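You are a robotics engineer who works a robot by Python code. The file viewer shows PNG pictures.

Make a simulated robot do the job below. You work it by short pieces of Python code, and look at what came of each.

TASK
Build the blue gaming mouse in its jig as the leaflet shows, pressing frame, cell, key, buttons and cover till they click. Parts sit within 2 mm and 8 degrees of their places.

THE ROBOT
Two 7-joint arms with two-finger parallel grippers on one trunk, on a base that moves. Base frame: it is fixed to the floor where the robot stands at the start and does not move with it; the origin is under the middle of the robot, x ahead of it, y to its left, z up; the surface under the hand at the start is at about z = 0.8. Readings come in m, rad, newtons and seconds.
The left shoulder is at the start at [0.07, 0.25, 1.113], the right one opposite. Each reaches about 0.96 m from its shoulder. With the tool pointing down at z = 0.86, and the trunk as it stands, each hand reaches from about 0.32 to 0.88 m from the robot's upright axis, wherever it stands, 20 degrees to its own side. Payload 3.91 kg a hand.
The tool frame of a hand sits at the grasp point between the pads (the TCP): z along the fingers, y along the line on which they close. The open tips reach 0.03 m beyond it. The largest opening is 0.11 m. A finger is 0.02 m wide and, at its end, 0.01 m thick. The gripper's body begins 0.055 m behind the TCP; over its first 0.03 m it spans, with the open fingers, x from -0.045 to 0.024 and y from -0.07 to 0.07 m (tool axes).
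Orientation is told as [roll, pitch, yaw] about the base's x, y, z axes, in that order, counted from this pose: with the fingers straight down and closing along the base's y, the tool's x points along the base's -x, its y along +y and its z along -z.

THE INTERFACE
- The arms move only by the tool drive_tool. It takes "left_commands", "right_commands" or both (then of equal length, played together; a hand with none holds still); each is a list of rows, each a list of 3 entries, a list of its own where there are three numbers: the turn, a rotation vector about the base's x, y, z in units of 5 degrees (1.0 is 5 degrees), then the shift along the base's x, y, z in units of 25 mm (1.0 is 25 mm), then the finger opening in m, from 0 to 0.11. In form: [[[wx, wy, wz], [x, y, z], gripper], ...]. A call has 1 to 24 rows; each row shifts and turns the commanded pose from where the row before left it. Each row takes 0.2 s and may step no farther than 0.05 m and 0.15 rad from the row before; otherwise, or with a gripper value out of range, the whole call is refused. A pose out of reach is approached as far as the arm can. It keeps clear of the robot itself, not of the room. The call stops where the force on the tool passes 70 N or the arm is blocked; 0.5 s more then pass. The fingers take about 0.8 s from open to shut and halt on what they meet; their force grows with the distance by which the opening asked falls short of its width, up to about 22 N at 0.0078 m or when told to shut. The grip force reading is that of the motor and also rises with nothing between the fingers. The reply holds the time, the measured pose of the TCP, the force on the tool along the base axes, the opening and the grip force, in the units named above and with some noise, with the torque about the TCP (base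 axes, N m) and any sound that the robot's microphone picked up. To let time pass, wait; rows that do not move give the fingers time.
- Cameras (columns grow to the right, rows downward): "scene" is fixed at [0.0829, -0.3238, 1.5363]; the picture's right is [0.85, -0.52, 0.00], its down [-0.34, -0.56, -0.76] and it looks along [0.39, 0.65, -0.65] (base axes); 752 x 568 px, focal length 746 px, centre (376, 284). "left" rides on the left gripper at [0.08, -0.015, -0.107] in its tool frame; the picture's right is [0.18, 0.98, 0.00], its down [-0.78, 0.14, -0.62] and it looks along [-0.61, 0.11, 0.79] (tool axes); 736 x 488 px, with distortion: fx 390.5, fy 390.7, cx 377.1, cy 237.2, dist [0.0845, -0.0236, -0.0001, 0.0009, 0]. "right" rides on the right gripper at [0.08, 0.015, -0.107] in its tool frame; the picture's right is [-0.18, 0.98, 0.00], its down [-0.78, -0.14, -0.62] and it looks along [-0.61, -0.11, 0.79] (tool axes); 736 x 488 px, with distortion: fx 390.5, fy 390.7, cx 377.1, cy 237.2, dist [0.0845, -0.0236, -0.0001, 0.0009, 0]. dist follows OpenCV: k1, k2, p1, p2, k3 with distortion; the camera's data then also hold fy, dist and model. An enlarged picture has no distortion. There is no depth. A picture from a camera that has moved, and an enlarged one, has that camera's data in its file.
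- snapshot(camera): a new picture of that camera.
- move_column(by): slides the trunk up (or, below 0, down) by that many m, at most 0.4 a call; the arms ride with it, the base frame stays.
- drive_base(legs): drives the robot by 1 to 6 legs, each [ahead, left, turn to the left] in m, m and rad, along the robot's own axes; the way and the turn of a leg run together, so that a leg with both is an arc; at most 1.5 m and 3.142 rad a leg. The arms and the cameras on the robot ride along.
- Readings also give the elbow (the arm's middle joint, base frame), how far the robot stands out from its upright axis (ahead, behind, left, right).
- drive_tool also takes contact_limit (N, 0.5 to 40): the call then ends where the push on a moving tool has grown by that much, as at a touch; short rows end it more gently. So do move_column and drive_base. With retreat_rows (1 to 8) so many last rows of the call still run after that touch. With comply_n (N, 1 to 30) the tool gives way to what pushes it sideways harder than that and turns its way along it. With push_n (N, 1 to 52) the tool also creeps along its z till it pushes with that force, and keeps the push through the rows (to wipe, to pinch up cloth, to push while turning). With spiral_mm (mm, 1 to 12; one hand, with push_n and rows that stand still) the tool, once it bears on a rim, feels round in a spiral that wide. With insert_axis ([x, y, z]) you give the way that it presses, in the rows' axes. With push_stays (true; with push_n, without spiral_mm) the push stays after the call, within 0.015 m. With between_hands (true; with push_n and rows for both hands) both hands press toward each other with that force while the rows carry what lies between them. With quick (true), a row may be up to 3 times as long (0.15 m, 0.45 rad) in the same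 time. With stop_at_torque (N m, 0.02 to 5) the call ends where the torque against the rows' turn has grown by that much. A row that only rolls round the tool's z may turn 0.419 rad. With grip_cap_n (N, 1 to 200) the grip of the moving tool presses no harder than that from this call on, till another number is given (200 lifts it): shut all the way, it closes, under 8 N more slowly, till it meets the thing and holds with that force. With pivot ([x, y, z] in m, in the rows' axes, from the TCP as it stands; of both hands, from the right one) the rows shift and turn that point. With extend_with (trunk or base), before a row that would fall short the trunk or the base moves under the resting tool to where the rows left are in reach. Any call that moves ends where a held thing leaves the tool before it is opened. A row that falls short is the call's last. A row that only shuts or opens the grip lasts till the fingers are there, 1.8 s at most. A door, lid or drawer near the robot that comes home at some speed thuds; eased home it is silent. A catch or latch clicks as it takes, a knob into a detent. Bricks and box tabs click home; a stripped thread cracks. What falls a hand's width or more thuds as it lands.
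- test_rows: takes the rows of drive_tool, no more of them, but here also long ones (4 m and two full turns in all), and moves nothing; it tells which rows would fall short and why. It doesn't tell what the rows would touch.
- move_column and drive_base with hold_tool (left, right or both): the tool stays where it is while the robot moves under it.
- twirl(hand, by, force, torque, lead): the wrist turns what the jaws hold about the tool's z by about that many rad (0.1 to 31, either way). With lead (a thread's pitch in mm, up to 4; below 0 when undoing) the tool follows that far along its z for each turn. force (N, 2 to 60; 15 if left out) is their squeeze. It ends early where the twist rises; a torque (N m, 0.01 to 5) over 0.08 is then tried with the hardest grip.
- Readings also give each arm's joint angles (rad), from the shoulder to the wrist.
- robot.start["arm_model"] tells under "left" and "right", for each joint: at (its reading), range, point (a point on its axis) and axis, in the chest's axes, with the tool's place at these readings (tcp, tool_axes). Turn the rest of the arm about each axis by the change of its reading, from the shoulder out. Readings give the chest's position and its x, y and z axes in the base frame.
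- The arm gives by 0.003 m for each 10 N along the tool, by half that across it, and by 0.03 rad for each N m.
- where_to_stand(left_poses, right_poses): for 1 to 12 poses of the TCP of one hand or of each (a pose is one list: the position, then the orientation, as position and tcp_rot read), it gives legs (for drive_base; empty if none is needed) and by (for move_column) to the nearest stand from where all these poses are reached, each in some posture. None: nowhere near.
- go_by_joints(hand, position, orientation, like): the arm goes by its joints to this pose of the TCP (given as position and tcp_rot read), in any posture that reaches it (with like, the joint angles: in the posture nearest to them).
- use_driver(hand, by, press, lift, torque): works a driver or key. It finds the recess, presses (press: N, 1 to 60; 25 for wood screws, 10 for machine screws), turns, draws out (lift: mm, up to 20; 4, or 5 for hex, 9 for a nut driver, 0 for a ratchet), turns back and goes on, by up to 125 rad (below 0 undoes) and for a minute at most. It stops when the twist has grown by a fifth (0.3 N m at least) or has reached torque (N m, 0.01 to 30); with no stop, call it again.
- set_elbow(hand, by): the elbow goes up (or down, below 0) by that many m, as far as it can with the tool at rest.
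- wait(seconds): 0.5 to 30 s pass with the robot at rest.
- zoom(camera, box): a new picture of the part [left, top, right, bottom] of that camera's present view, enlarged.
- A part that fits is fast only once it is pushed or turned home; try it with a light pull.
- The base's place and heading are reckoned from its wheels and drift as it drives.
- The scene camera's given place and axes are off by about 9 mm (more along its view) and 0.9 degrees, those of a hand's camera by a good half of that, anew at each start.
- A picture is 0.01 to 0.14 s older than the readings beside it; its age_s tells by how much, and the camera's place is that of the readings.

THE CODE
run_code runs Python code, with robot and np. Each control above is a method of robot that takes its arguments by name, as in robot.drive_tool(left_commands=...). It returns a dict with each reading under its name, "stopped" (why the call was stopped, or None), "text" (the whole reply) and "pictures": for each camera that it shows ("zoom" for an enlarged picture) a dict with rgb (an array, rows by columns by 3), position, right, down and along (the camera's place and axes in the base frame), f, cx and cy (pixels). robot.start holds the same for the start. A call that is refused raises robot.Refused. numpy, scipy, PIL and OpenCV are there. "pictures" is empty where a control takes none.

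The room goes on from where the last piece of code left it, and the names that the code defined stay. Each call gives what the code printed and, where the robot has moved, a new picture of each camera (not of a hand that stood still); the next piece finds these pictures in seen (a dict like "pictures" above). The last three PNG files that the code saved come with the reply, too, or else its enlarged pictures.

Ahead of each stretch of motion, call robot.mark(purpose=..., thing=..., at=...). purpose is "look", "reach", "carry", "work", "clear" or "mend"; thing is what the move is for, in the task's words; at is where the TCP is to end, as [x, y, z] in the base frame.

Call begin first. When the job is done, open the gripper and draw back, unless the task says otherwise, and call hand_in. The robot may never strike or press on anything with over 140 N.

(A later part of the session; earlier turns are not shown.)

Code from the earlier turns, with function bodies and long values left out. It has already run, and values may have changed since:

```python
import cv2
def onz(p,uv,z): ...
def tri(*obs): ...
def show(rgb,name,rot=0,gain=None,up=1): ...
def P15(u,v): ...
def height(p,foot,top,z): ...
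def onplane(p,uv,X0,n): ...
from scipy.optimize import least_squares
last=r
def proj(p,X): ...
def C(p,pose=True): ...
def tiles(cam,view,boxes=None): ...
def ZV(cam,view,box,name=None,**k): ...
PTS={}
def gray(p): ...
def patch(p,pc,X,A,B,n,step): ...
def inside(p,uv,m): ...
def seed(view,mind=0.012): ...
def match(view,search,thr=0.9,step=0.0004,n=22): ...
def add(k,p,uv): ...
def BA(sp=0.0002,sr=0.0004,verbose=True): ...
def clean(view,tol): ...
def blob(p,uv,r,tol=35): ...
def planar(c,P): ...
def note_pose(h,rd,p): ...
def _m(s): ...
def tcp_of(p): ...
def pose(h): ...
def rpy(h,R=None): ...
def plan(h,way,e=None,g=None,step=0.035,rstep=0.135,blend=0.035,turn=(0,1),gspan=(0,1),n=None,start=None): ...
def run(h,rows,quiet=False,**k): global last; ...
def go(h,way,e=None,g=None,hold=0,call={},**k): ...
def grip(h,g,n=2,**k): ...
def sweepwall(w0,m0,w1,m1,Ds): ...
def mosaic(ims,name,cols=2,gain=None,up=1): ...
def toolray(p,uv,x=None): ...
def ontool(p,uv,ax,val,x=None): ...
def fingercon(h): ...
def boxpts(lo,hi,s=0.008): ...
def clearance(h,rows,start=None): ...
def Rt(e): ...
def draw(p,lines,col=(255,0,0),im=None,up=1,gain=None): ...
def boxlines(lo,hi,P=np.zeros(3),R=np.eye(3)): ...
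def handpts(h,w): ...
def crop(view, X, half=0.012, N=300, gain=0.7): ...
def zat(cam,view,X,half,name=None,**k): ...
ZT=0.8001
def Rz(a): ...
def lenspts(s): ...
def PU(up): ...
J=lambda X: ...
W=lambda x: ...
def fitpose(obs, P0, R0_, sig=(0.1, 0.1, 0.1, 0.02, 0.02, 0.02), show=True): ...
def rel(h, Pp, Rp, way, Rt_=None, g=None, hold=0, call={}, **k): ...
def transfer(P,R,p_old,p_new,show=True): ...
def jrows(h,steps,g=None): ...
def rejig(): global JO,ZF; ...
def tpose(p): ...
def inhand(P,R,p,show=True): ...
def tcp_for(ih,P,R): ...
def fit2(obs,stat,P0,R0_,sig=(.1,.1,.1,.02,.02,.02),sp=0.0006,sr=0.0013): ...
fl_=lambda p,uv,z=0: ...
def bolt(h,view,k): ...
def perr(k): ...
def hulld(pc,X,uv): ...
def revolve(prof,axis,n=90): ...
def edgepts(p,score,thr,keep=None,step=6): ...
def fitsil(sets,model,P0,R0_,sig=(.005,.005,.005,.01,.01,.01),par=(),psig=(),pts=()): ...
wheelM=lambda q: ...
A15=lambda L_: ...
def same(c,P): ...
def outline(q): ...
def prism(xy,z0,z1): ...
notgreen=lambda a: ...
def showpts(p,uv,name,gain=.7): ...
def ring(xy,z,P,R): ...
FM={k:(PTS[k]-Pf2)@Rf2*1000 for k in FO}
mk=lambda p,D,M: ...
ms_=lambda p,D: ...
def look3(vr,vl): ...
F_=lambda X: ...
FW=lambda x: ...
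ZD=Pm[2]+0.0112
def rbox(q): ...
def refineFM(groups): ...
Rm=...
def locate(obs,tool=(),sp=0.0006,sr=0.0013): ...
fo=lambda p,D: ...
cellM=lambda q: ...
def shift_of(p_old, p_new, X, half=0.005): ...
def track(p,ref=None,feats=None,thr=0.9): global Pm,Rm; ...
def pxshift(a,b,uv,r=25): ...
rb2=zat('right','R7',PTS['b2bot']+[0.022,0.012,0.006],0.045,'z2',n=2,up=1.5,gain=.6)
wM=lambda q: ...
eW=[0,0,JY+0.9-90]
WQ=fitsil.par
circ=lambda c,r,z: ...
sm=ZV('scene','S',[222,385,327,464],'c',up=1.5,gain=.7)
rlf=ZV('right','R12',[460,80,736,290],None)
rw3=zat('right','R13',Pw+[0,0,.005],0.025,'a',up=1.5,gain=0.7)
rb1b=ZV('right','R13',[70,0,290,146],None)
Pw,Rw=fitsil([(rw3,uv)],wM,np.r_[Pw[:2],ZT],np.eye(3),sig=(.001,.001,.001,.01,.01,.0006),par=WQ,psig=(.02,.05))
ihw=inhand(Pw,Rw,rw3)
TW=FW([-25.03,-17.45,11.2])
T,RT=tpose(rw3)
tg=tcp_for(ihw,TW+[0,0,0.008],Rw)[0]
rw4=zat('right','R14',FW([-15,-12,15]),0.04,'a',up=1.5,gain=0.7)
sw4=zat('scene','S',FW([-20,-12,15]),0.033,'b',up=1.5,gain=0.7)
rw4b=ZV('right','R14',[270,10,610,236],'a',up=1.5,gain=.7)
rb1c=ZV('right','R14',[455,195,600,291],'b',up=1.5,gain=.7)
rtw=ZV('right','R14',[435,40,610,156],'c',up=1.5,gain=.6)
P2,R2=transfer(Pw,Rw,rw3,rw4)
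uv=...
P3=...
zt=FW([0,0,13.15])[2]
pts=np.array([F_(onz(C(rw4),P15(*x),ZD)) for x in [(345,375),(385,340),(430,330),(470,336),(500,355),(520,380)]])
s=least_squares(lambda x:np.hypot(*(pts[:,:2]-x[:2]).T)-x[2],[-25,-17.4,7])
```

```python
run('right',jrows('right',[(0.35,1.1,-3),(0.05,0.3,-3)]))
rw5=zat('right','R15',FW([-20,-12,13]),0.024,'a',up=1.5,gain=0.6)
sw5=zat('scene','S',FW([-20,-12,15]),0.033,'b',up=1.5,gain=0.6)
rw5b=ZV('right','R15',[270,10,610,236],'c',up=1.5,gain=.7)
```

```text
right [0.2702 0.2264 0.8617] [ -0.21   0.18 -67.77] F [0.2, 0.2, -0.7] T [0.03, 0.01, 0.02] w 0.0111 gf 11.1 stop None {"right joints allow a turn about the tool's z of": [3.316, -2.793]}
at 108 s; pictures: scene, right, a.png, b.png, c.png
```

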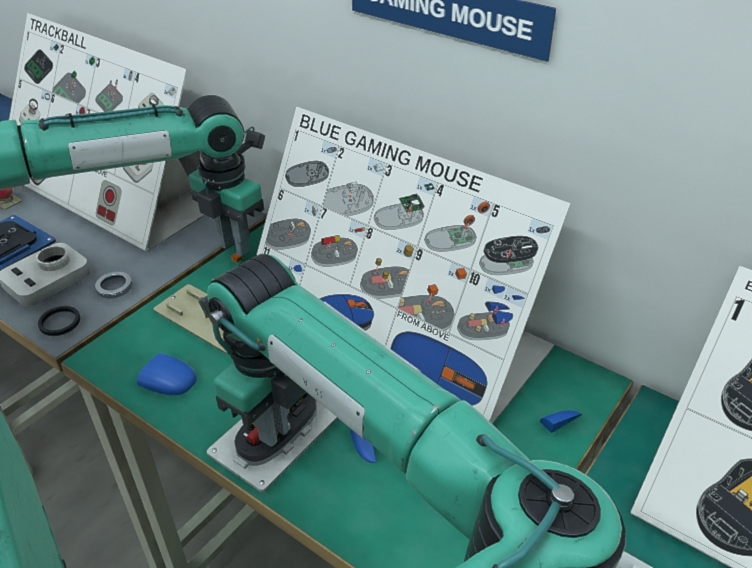

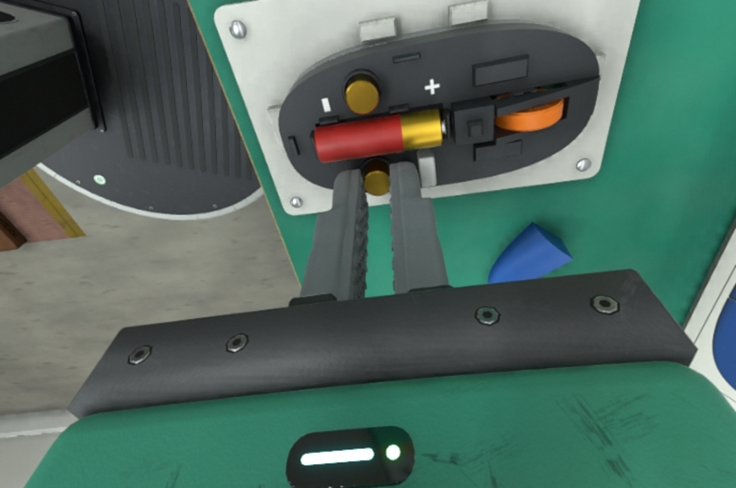

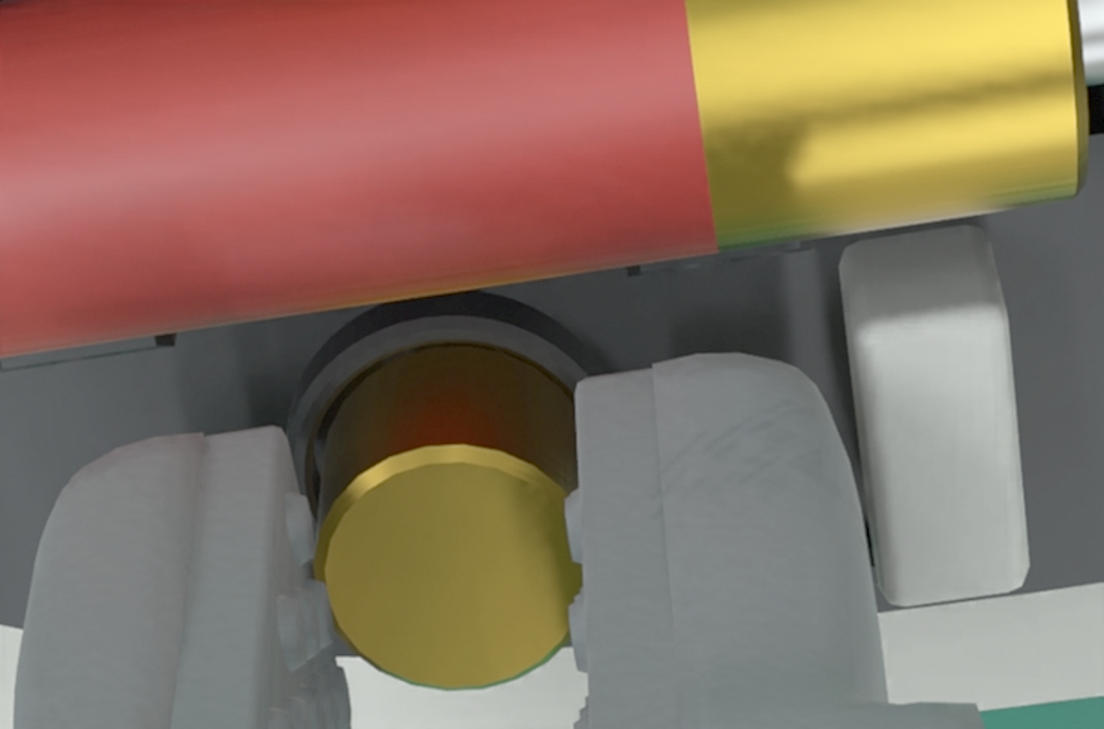

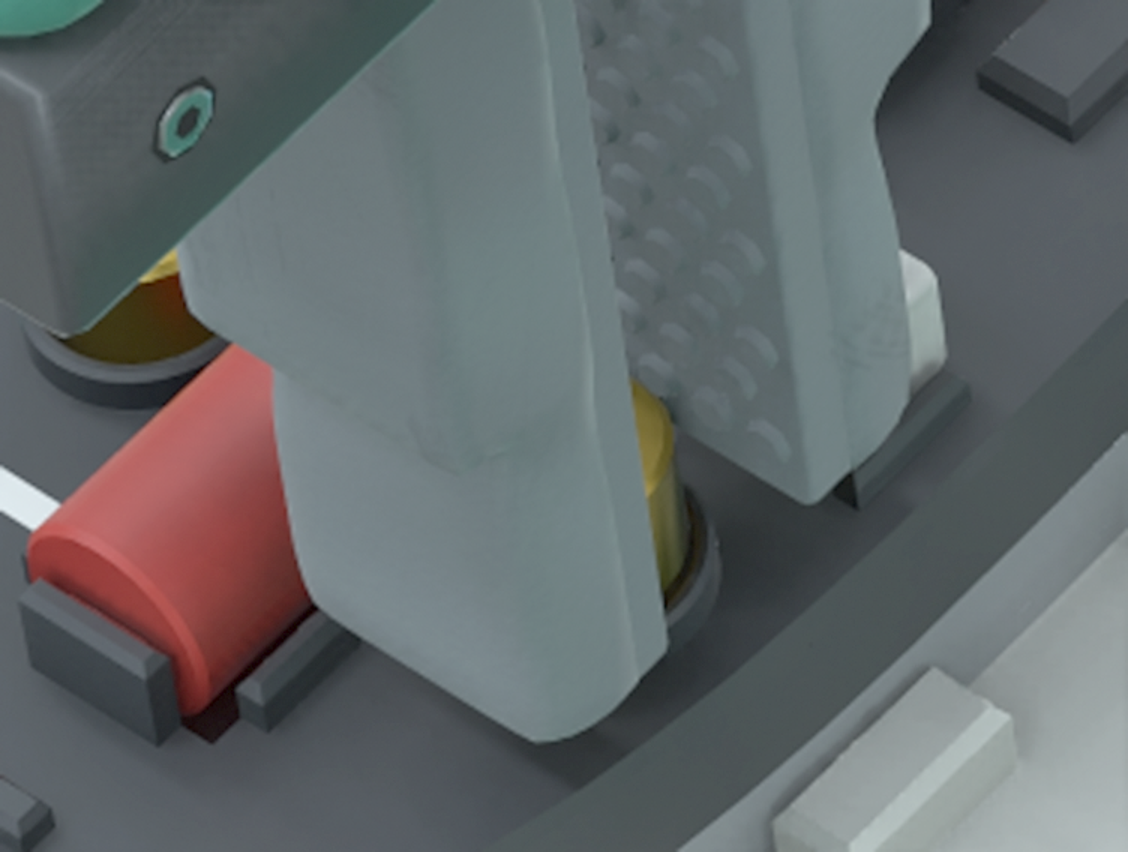

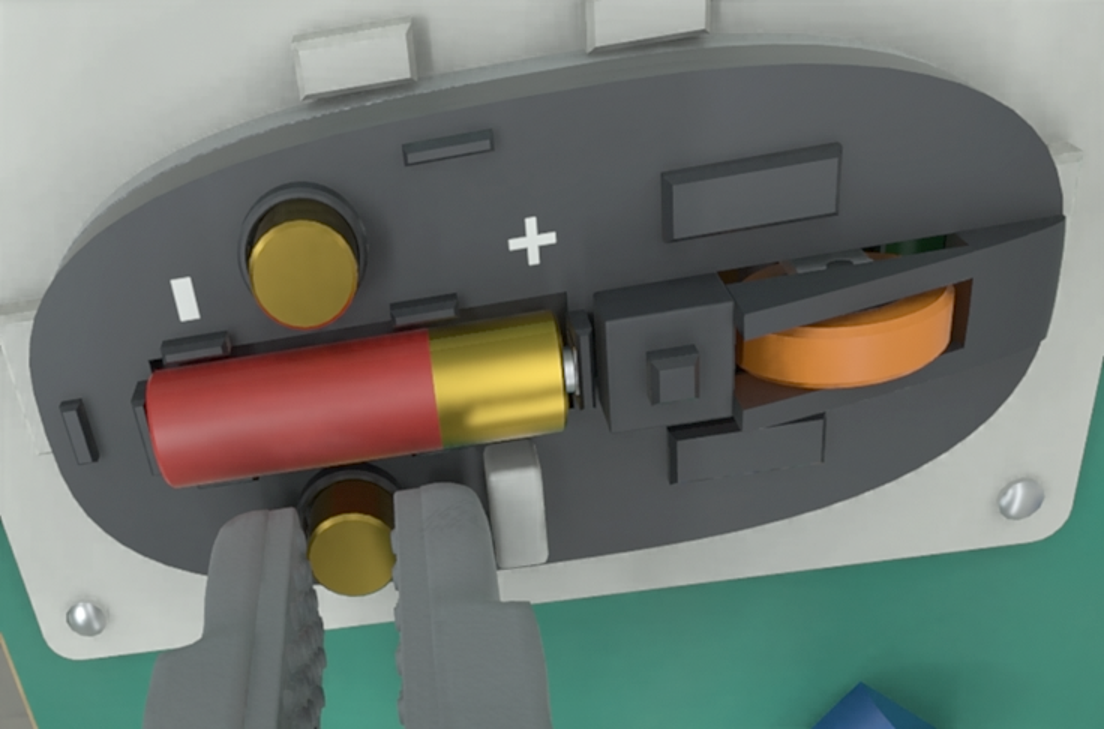

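```python
locate(fo(rw5b,{'plus':(532,240.5),'minus':(185.5,299),'padL':(840,143),'padLr':(661,173),'wwL':(972,280),'wwR':(964,347)}),tool=[(sw5,P15(810,505),(-9.7,6.15,30))])
P2,R2=transfer(Pw,Rw,rw3,rw5);print(F_(P2))
x=F_(P2)
if abs(x[0]+25.08)<.5 and abs(x[1]+17.45)<.6:
    dz=min(x[2]-11.2,2.2)
    run('right',jrows('right',[(-0.05,0,-dz/2)]*2),contact_limit=2.5)
    rw6=zat('right','R16',FW([-20,-12,13]),0.024,'a',up=1.5,gain=0.6)
    sw6=zat('scene','S',FW([-20,-12,15]),0.033,'b',up=1.5,gain=0.6)
```

```text
R15 [-1.19  0.15 -0.27  0.23  1.27 -0.85] res [0.07 0.02 0.18 0.1  0.09 0.05 0.56]
carried J [-41.88 -17.61  21.1 ] rpy [  0.17   0.35 -21.1 ]
[-24.98 -16.72  14.71]
at 108 s; pictures: none, as the robot has not moved
```

```python
uv=A15([(450,345),(400,353),(355,383),(328,425),(318,520),(314,565),(350,650),(400,682),(455,690),(510,679),(555,650),(510,354),(555,382)])
sw5b=zat('scene','S',FW([-22,-20,17]),0.012,'a',up=1.5,gain=0.6,n=6)
P3,R3=fitsil([(rw5,uv),(sw5,A15([(675,440),(681,490),(688,550),(680,575),(664,593)]))],wM,P2,R2,sig=(.003,.003,.001,.002,.002,.001),par=WQ,psig=(.02,.05));print(F_(P3))
an=np.linspace(0,2*np.pi,60)
circ=lambda P,r,z:P+np.c_[r*np.cos(an),r*np.sin(an),0*an+z]/1000
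im=draw(sw5b,[circ(P3,5.88,0),circ(P3,5.88,8.85)],up=1.5,gain=.6);im=draw(sw5b,[circ(P2,5.88,0),circ(P2,5.88,8.85)],col=(0,255,255),im=im,up=1.5);im=draw(sw5b,[circ(FW([-25.06,-17.45,13.15]),r_,0) for r_ in(6.3,7.4)],col=(0,255,0),im=im,up=1.5);show(im,'b')
```

```text
sil J [-42.02 -18.16  20.03] rpy [  0.19   0.35 -21.1 ] par [5.91 9.36] n 18 med/max [0.08 0.16]
[-25.13 -17.26  13.64]
at 108 s; pictures: a.png, b.png
```

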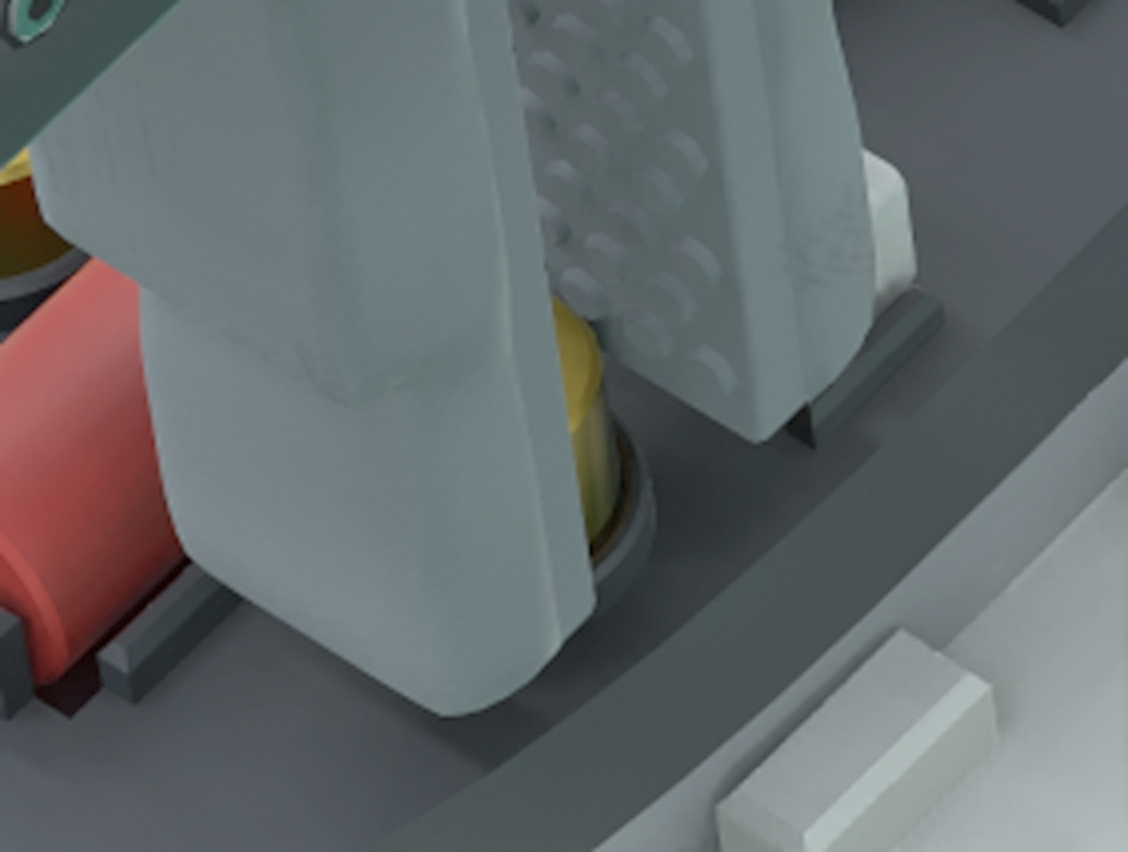

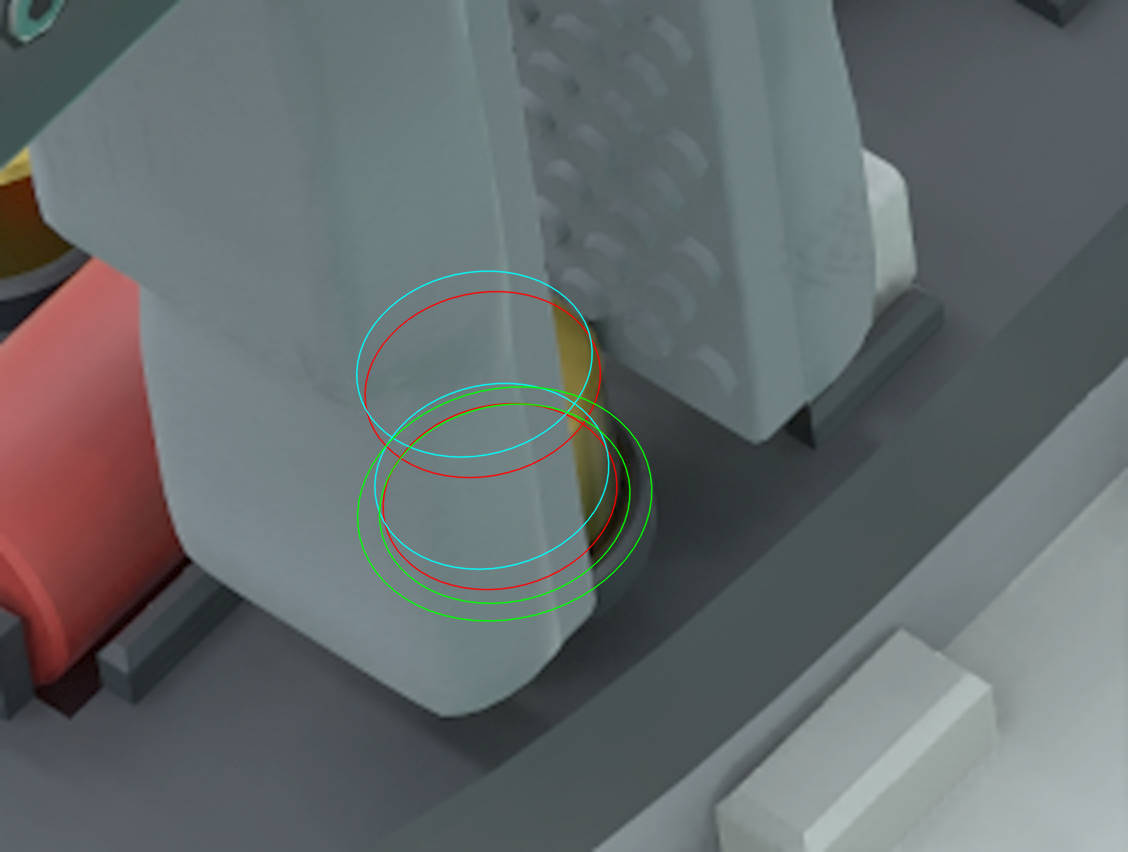

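```python
run('right',jrows('right',[(0,-0.2,-0.6),(0,0,-1),(0,0,-1)]),contact_limit=2.5)
rw6=zat('right','R16',FW([-20,-12,13]),0.024,'a',up=1.5,gain=0.6)
sw6=zat('scene','S',FW([-20,-12,15]),0.033,'b',up=1.5,gain=0.6)
```

```text
right [0.2709 0.2252 0.8602] [ -0.12   0.14 -67.84] F [0.6, -0.6, 0.3] T [-0.01, 0.02, 0.0] w 0.0111 gf 10.5 stop None {"right joints allow a turn about the tool's z of": [3.316, -2.793]}
at 109 s; pictures: scene, a.png, b.png
```

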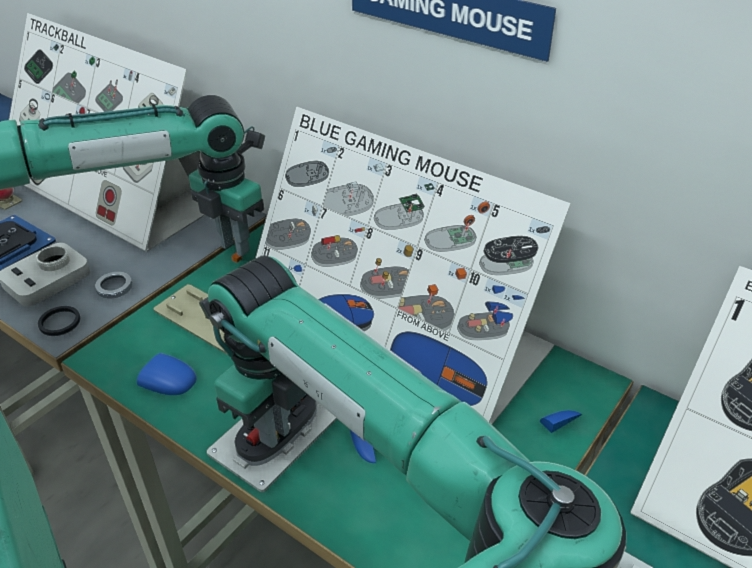

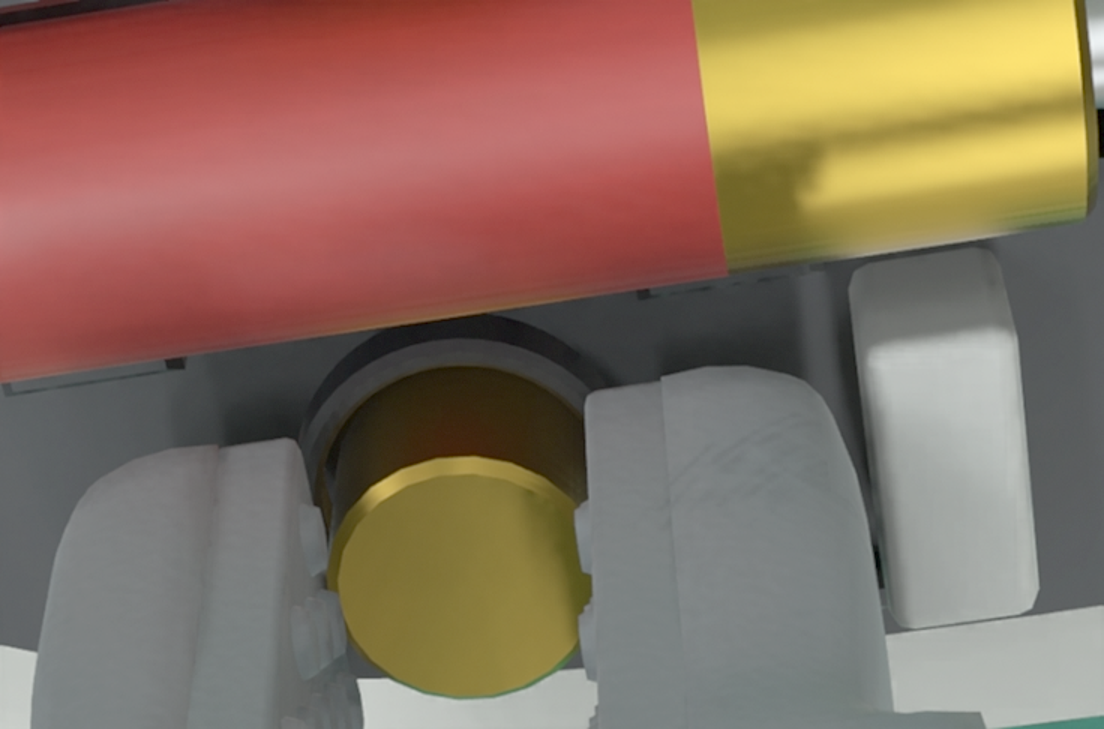

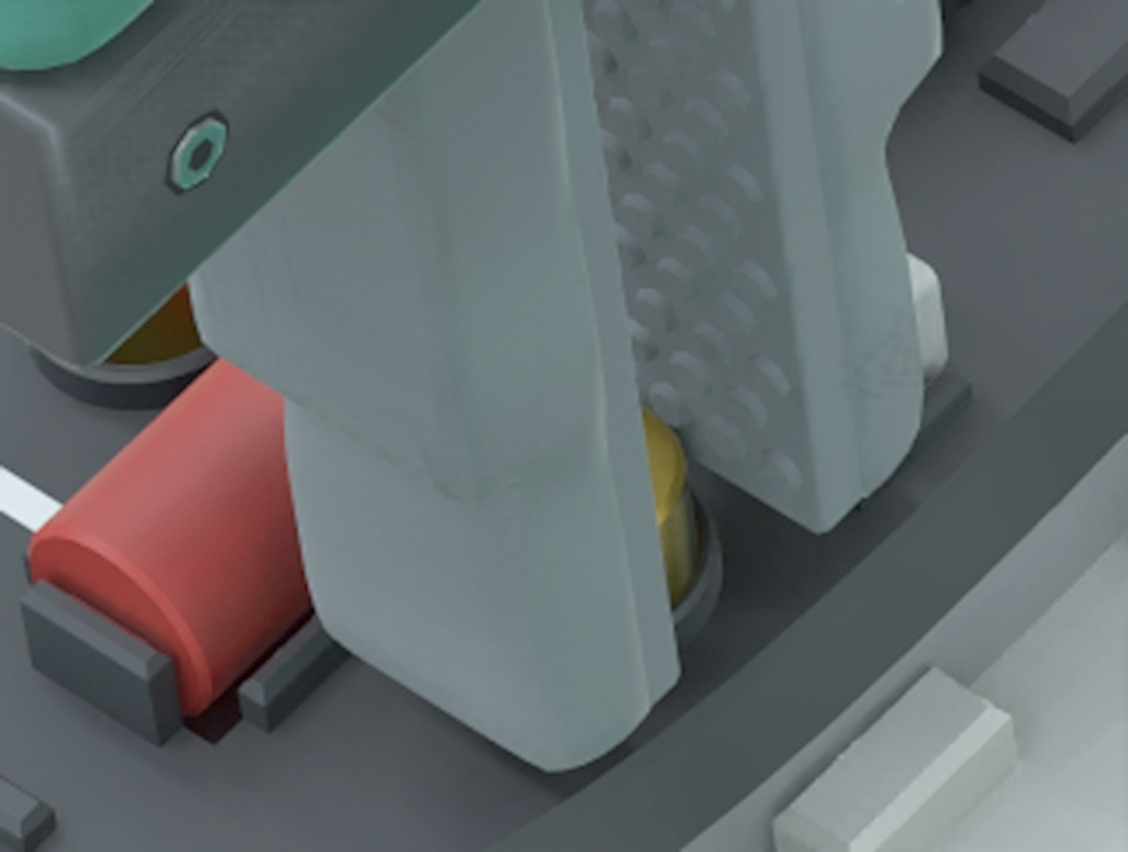

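```python
rw6b=ZV('right','R16',[270,10,610,236],'c',up=1.5,gain=.7)
def auto(p_new,p_old,keys,half=0.004):
    out=[]
    for k,uv in keys.items():
        uv0=np.array(P15(*uv));X=FW(FM[k]);g=proj(C(p_new),X)[0]
        u,v=np.round(uv0).astype(int);r=14;t=gray(p_old)[v-r:v+r+1,u-r:u+r+1];gu,gv=np.round(g).astype(int);m=16
        s=gray(p_new)[gv-r-m:gv+r+m+1,gu-r-m:gu+r+m+1];cc=cv2.resize(cv2.matchTemplate(s,t,cv2.TM_CCOEFF_NORMED),None,fx=5,fy=5,interpolation=cv2.INTER_CUBIC)
        j,i=np.unravel_index(cc.argmax(),cc.shape);q=np.array([gu,gv])+(np.array([i,j])+.5)/5-.5-m+(uv0-[u,v])
        if cc.max()>.85: out.append((p_new,tuple(q),X))
    return out
K5={'plus':(532,240.5),'minus':(185.5,299),'padL':(840,143),'padLr':(661,173),'wwL':(972,280),'wwR':(964,347)}
locate(auto(rw6b,rw5b,K5),tool=[(sw6,P15(822,534),(-9.7,6.15,30))])
T,RT=tpose(rw6);print('tcp',F_(T),'cam',F_(C(rw6)['position']))
for x in [(780,372),(815,392),(835,430),(856,480),(875,560),(890,700),(587,400)]:
    print('finger',x,F_(onplane(C(rw6),P15(*x),T+RT@[.007,0,0],RT[:,0])))
for x,z in [((850,285),12),((862,360),20),((888,605),20),((1015,335),20)]: print('recv',F_(onz(C(rw6),P15(*x),FW([0,0,z])[2])))
print(F_(tri((C(rw6),P15(950,480)),(C(sm),P15(670,410)))[0]))
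```

```text
R16 [-0.51 -0.08 -0.7  -0.19  0.39 -0.83] res [0.07 0.02 0.15 0.09 0.09 0.07 0.48]
tcp [-24.99 -21.17  47.89] cam [-10.28  63.53 162.32]
finger (780, 372) [-10.67 -14.07  13.13]
finger (815, 392) [ -9.29 -14.08  15.42]
finger (835, 430) [ -8.68 -14.08  19.02]
finger (856, 480) [ -8.12 -14.09  23.51]
finger (875, 560) [ -7.85 -14.11  30.12]
finger (890, 700) [ -8.1  -14.13  40.5 ]
finger (587, 400) [-19.17 -14.08  13.04]
recv [ -7.2  -11.03  12.  ]
recv [ -7.23 -10.51  20.  ]
recv [ -7.34 -22.37  20.  ]
recv [ -0.89 -10.42  20.  ]
[ -3.92 -17.33  19.08]
at 109 s; pictures: c.png
```

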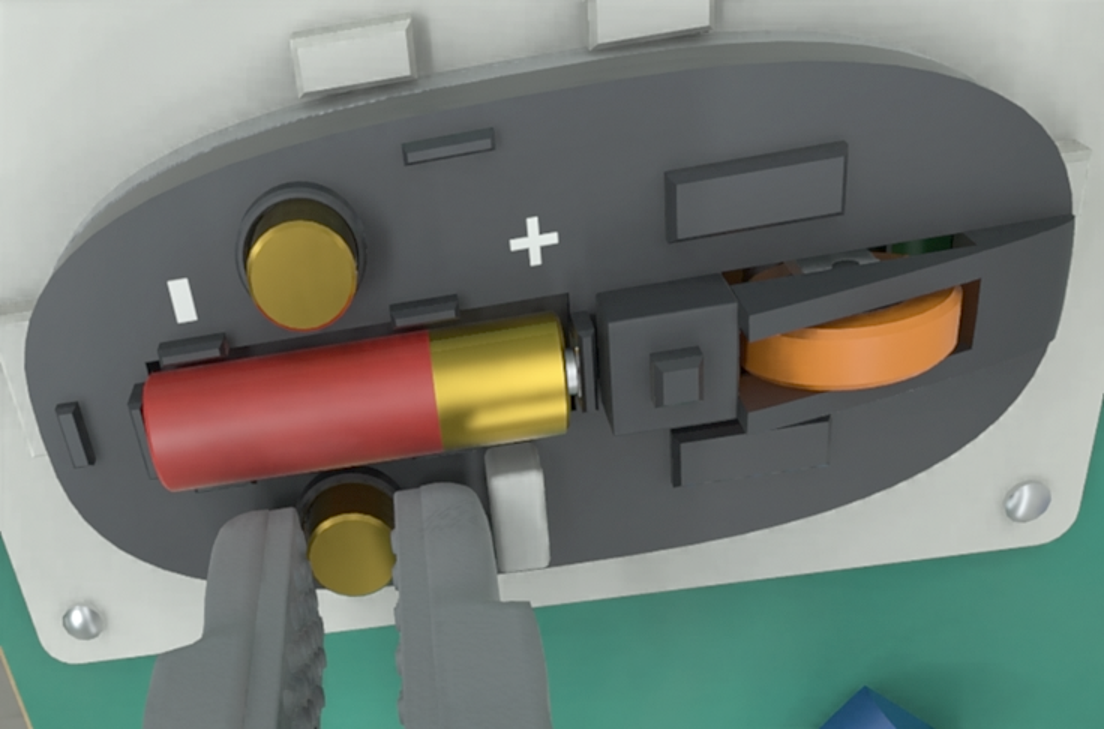

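```python
T,RT=pose('right')
robot.mark(purpose='clear',thing='second weight',at=[float(v) for v in T+[0,0,0.04]])
run('right',jrows('right',[(0,0,0),(-0.4,0,0.5)],0.0148))
rw7=zat('right','R17',FW([-20,-12,13]),0.024,'a',up=1.5,gain=0.6)
sb2=zat('scene','S',[0.60,0.08,0.808],0.045,'b',up=1.5,gain=.7,n=8)
show(rb2['rgb'],'c',up=1.5,gain=.7)
```

```text
right [0.2707 0.2245 0.8606] [ -0.33   0.02 -68.3 ] F [0.7, -1.0, 0.4] T [0.02, 0.01, 0.01] w 0.0148 gf 0.0 stop None {"right joints allow a turn about the tool's z of": [3.316, -2.793]}
at 110 s; pictures: scene, right, a.png, b.png, c.png
```

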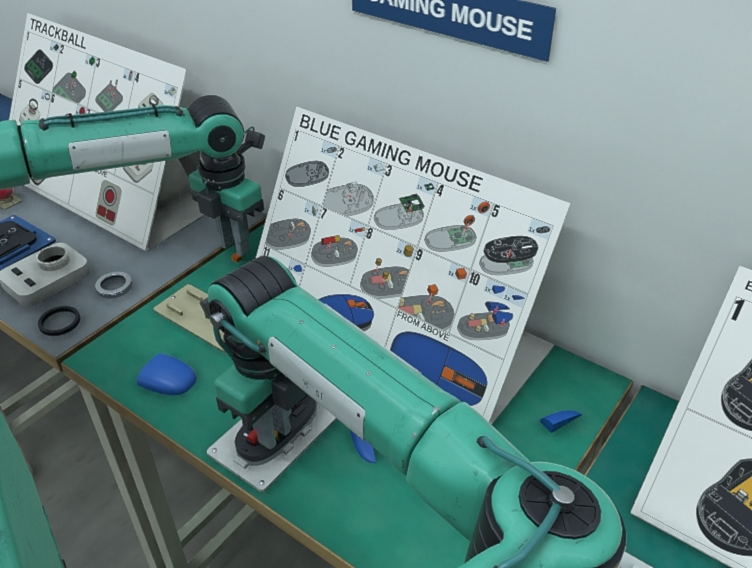

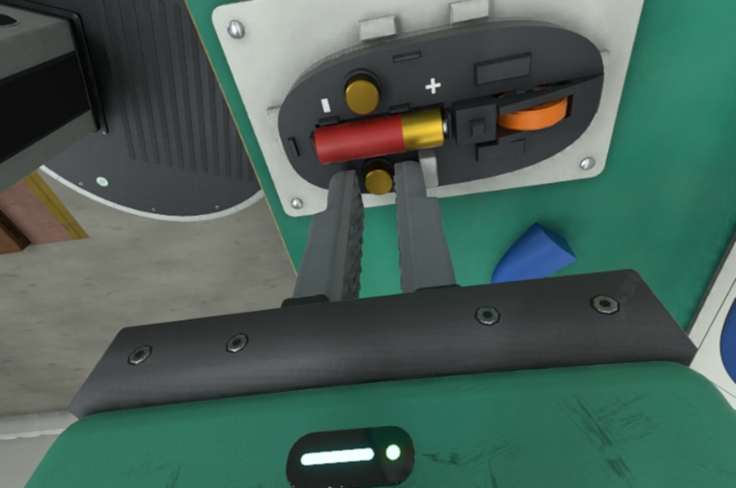

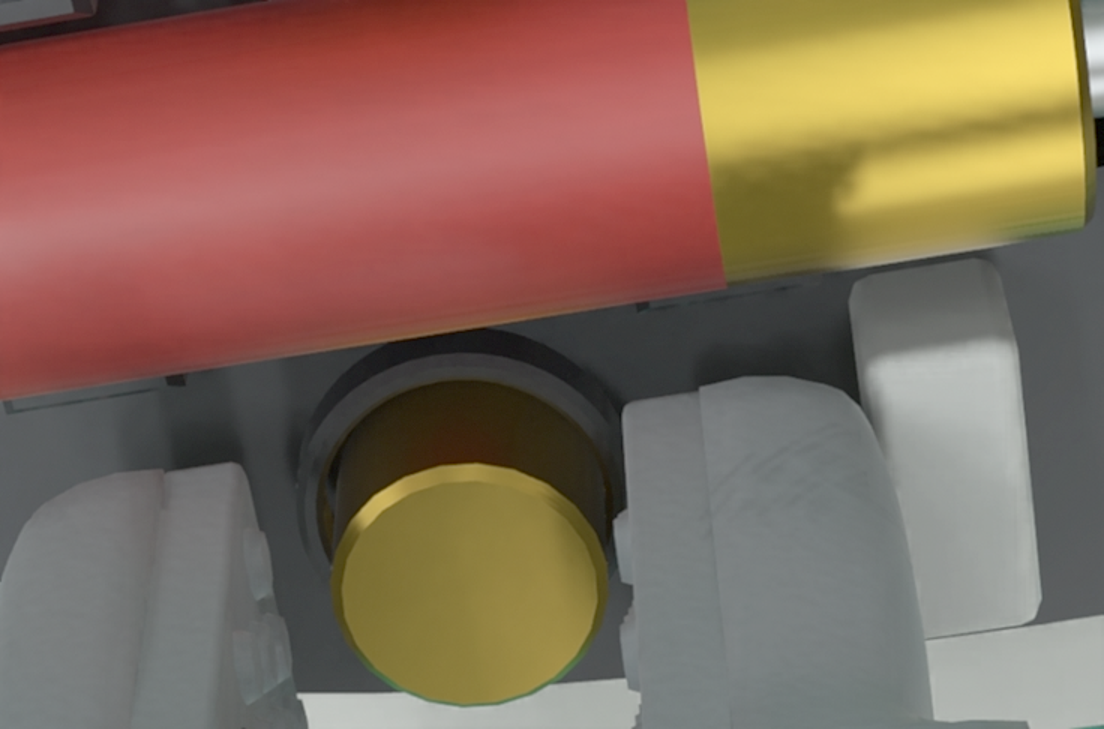

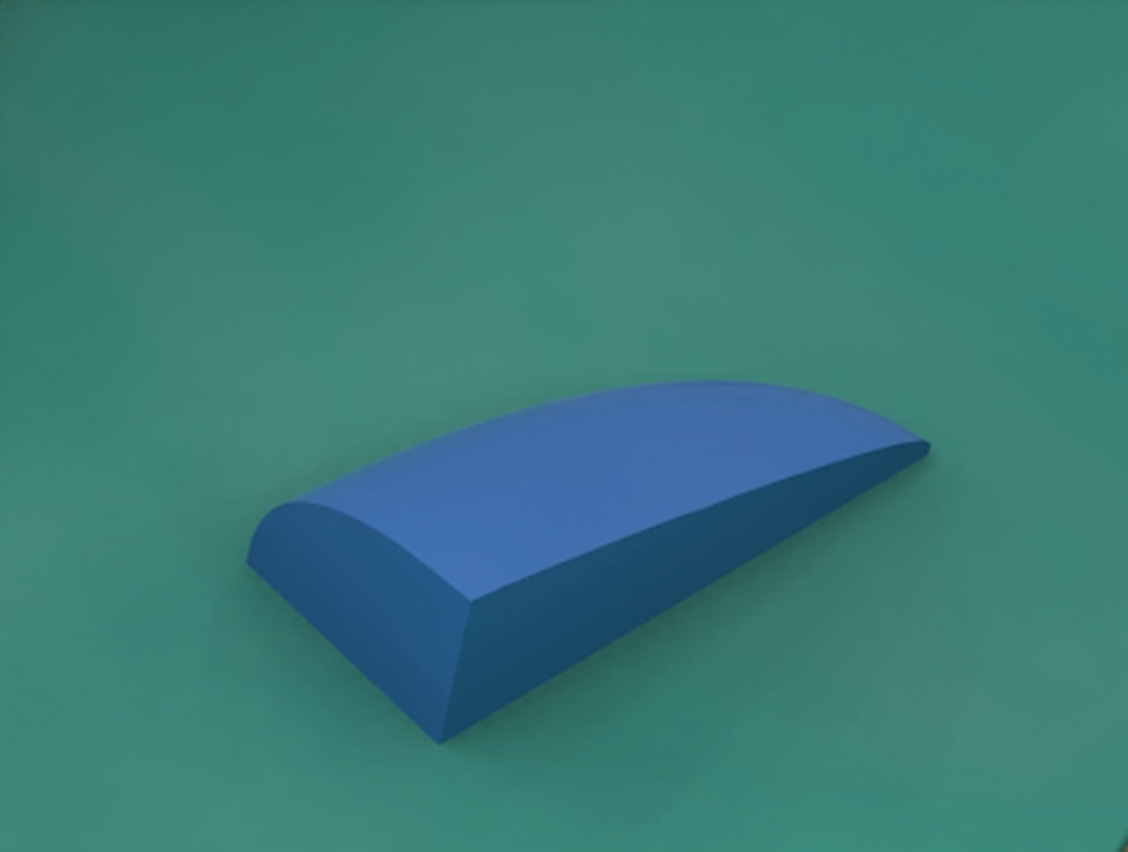

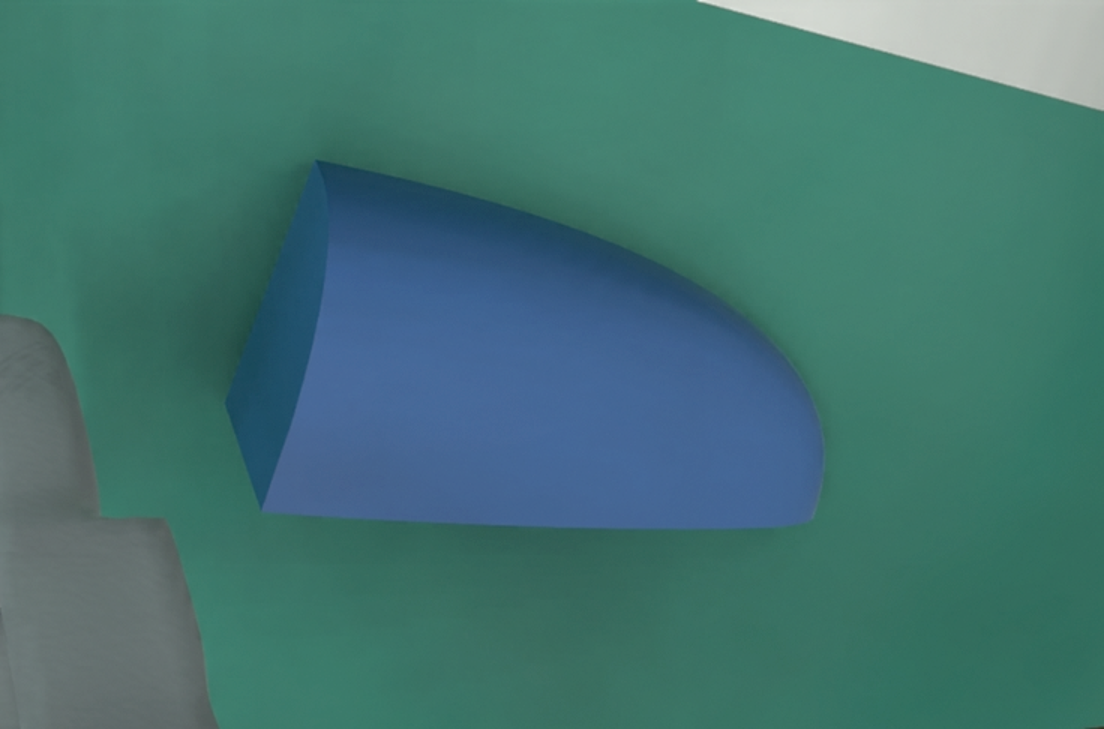

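```python
c_=C(sb2)
A_,B_,Tp=[onz(c_,P15(*x),ZT) for x in [(440,744),(246,561),(929,454)]]
ex=(Tp-A_)/np.linalg.norm(Tp-A_);ey=np.cross([0,0,1],ex);RB2=np.c_[ex,ey,[0,0,1]];PB2=A_
print(A_,'head',np.degrees(np.arctan2(ex[1],ex[0])),'L',np.linalg.norm(Tp-A_),'outer',(B_-A_)@RB2*1000)
for x in [(472,601),(550,568),(650,527),(750,488),(830,461),(880,447),(915,441),(930,443)]: print('inner',np.round((onplane(c_,P15(*x),A_,ey)-A_)@RB2*1000,1))
for x in [(253,532),(265,512),(282,502),(305,502),(340,513),(380,533),(430,566),(472,601)]: print('rear',np.round((onplane(c_,P15(*x),A_,ex)-A_)@RB2*1000,1))
# spine profile from rtw (R14) on the plane v=+6.6
c_=C(rtw)
for x in [(110,318),(338,280),(788,204),(992,169)]: print('base',np.round(F_(onz(c_,P15(*x),ZD)),1))
for x in [(130,370),(372,328),(358,303),(392,353),(500,327),(650,284),(815,237),(900,206),(960,184),(996,172),(812,225)]: print('spine',np.round(F_(onplane(c_,P15(*x),FW([0,6.6,0]),Rm[:,1])),1))
print('peg',[ (np.round(F_(X),2),r) for X,r in [tri((C(rtw),P15(265,489)),(C(sm),P15(659,207)))]])
print('rail',[ (np.round(F_(X),2),r) for X,r in [tri((C(rtw),P15(392,353)),(C(sm),P15(655,138))),tri((C(rtw),P15(388,582)),(C(sm),P15(746,193)))]])
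print('tower',[ (np.round(F_(X),2),r) for X,r in [tri((C(rtw),P15(130,370)),(C(sm),P15(580,243))),tri((C(rtw),P15(141,584)),(C(sm),P15(667,296)))]])
print('padtop',[ (np.round(F_(X),2),r) for X,r in [tri((C(rtw),P15(267,681)),(C(sm),P15(797,329))),tri((C(rtw),P15(266,601)),(C(sm),P15(758,306)))]])
show(rlf['rgb'],'a',up=1.5,gain=.7);show(rb1b['rgb'],'b',up=1.5,gain=.7)
```

```text
[0.5751 0.0664 0.8001] head 0.9569480609386136 L 0.05316402164281528 outer [-0.0777 22.1066  0.    ]
inner [ 0.   0.  17.4]
inner [ 8.6  0.  15.6]
inner [19.8  0.  13.1]
inner [31.2  0.  10.3]
inner [40.5  0.   7.4]
inner [46.5 -0.   5.2]
inner [50.9  0.   3.1]
inner [52.9  0.   1.5]
rear [-0.  22.1  3.6]
rear [-0.  21.3  6.8]
rear [-0.  19.8  9.4]
rear [-0.  17.6 11.6]
rear [-0.  14.1 13.8]
rear [ 0.   9.9 15.6]
rear [-0.   4.6 17. ]
rear [-0.  -0.  17.4]
base [ 8.1  6.8 11.2]
base [22.2  6.8 11.2]
base [49.2  6.9 11.1]
base [61.2  7.  11.1]
spine [ 8.1  6.6 20. ]
spine [22.5  6.6 19.6]
spine [22.6  6.6 15.1]
spine [22.6  6.6 24.1]
spine [29.1  6.6 22.8]
spine [38.5  6.6 19.9]
spine [49.   6.6 16.6]
spine [54.9  6.6 13.8]
spine [59.1  6.6 11.7]
spine [61.6  6.6 10.7]
spine [49.5  6.6 14.5]
peg [(array([15.03, -0.08, 24.86]), [0.07, 0.07])]
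rail [(array([22.4 ,  7.04, 25.28]), [0.01, 0.01]), (array([22.29, -7.12, 25.15]), [0.06, 0.06])]
tower [(array([ 8.1 ,  6.71, 20.44]), [0.08, 0.08]), (array([ 7.98, -6.92, 20.54]), [0.04, 0.04])]
padtop [(array([ 16.86, -18.33,  13.92]), [0.05, 0.05]), (array([ 16.85, -12.45,  14.03]), [0.08, 0.08])]
at 110 s; pictures: a.png, b.png
```

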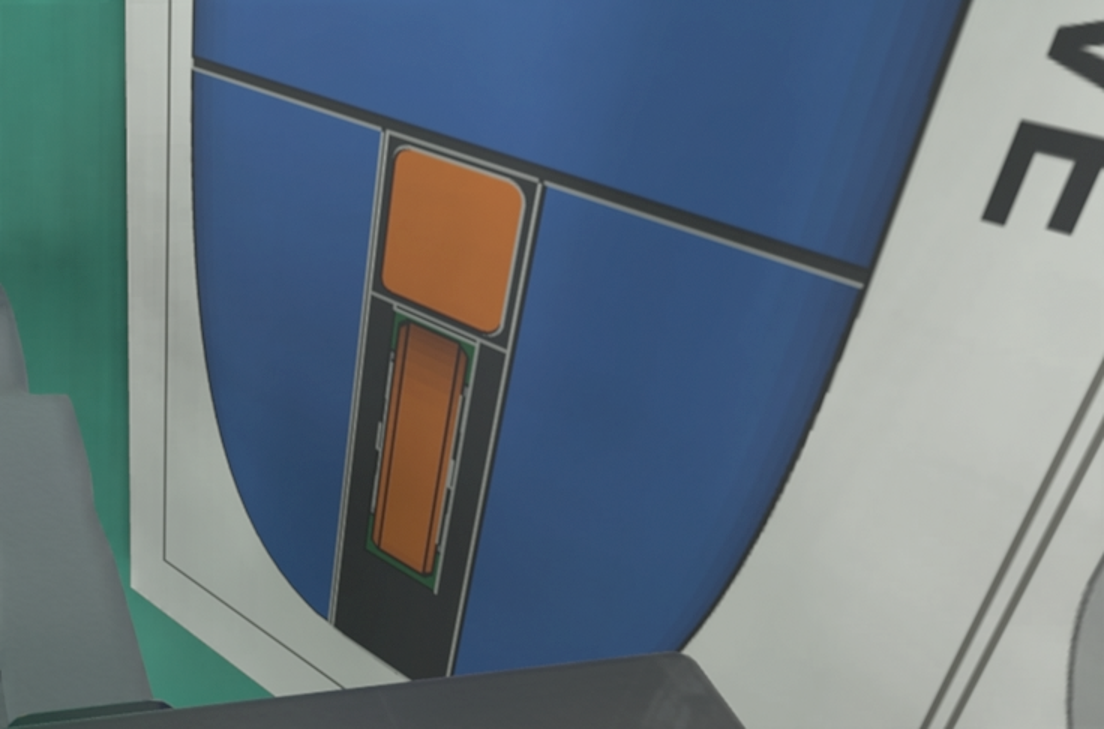

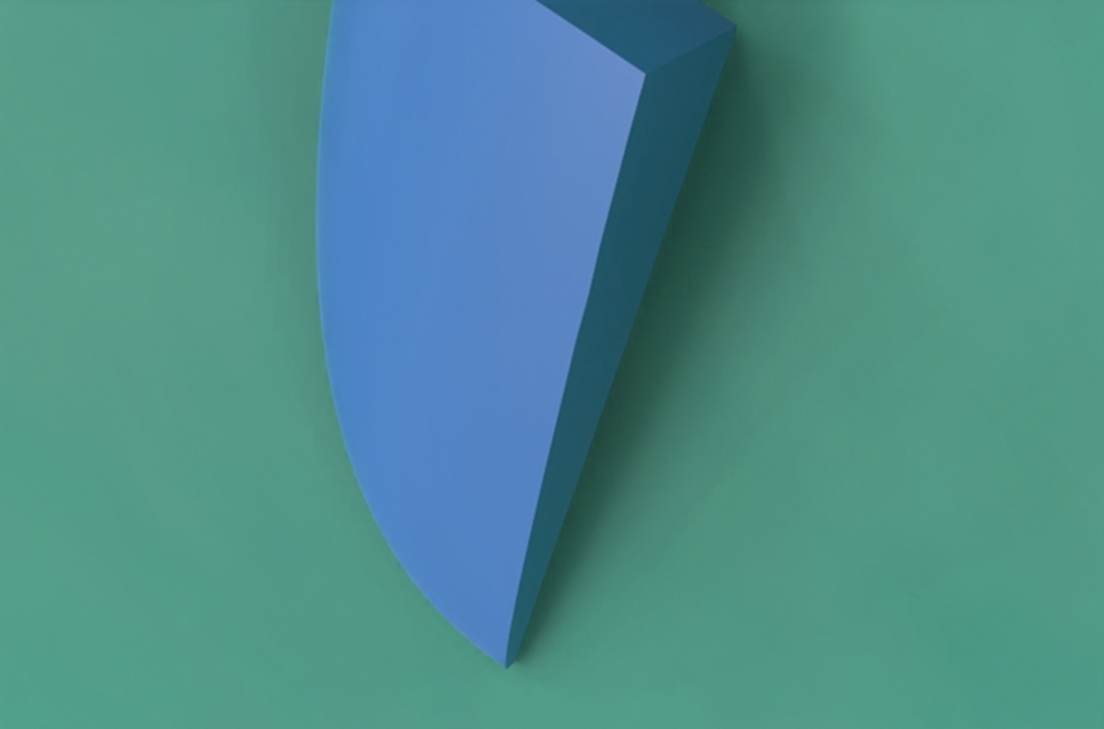

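```python
FM['peg']=np.array([15.1,0,24.9])
c_=C(rb1c)
B_,A_=[onz(c_,P15(*x),ZT) for x in [(583,132),(790,261)]]
print('b1',A_,B_,np.linalg.norm(A_-B_),np.degrees(np.arctan2(*(A_-B_)[1::-1]))-90,height(c_,P15(790,261),P15(876,407),ZT))
c_=C(rb1b);A2,T2=[onz(c_,P15(*x),ZT) for x in [(737,24),(518,657)]];print(A2,T2,np.linalg.norm(T2-A2),np.degrees(np.arctan2(*(T2-A2)[1::-1])),height(c_,P15(518,657),P15(507,669),ZT),height(c_,P15(737,24),P15(646,73),ZT))
a=ZV('scene','S',[470,290,670,441],'a',up=1.5,gain=.8)
mid2=PB2+RB2@[0.0266,0.011,0.0303]
for yw in(-111.6,-100,-89,68.4,91):
    rows=plan('right',[mid2+[0,0,.04]],None,0.07,start=(mid2,Rt(yw)));print(yw,clearance('right',rows,start=(mid2,Rt(yw))))
print(last['right_joint_angles'] if 'right_joint_angles' in last else [k for k in last])
```

```text
b1 [0.3829 0.1961 0.8001] [0.3622 0.2036 0.8001] 0.02209898001331468 -109.97806087764029 [0.383  0.1961 0.8176]
[0.3834 0.1973 0.8001] [0.3655 0.1483 0.8001] 0.05215108534756813 -110.10974308042073 [0.3655 0.1483 0.8023] [0.3834 0.1973 0.8173]
-111.6 [ 6.5 18.6  6.1]
-100 [ 0.  31.9  6.1]
-89 [ 0.  47.8  6.1]
68.4 [ 9.6 62.9  6.1]
91 [13.5 59.5  6.1]
['stopped', 'text', 'clock', 'left_position', 'left_tcp_rot', 'left_force', 'left_torque', 'left_gripper_width', 'left_grasp_force', 'left_joint angles', 'left_elbow', 'right_position', 'right_tcp_rot', 'right_force', 'right_torque', 'right_gripper_width', 'right_grasp_force', 'right_joint angles', 'right_elbow', "right joints allow a turn about the tool's z of", 'trunk travel left (down, up)', 'robot x, y, heading', 'stands out', 'chest position', 'chest axes', 'pictures']
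at 110 s; pictures: a.png
```

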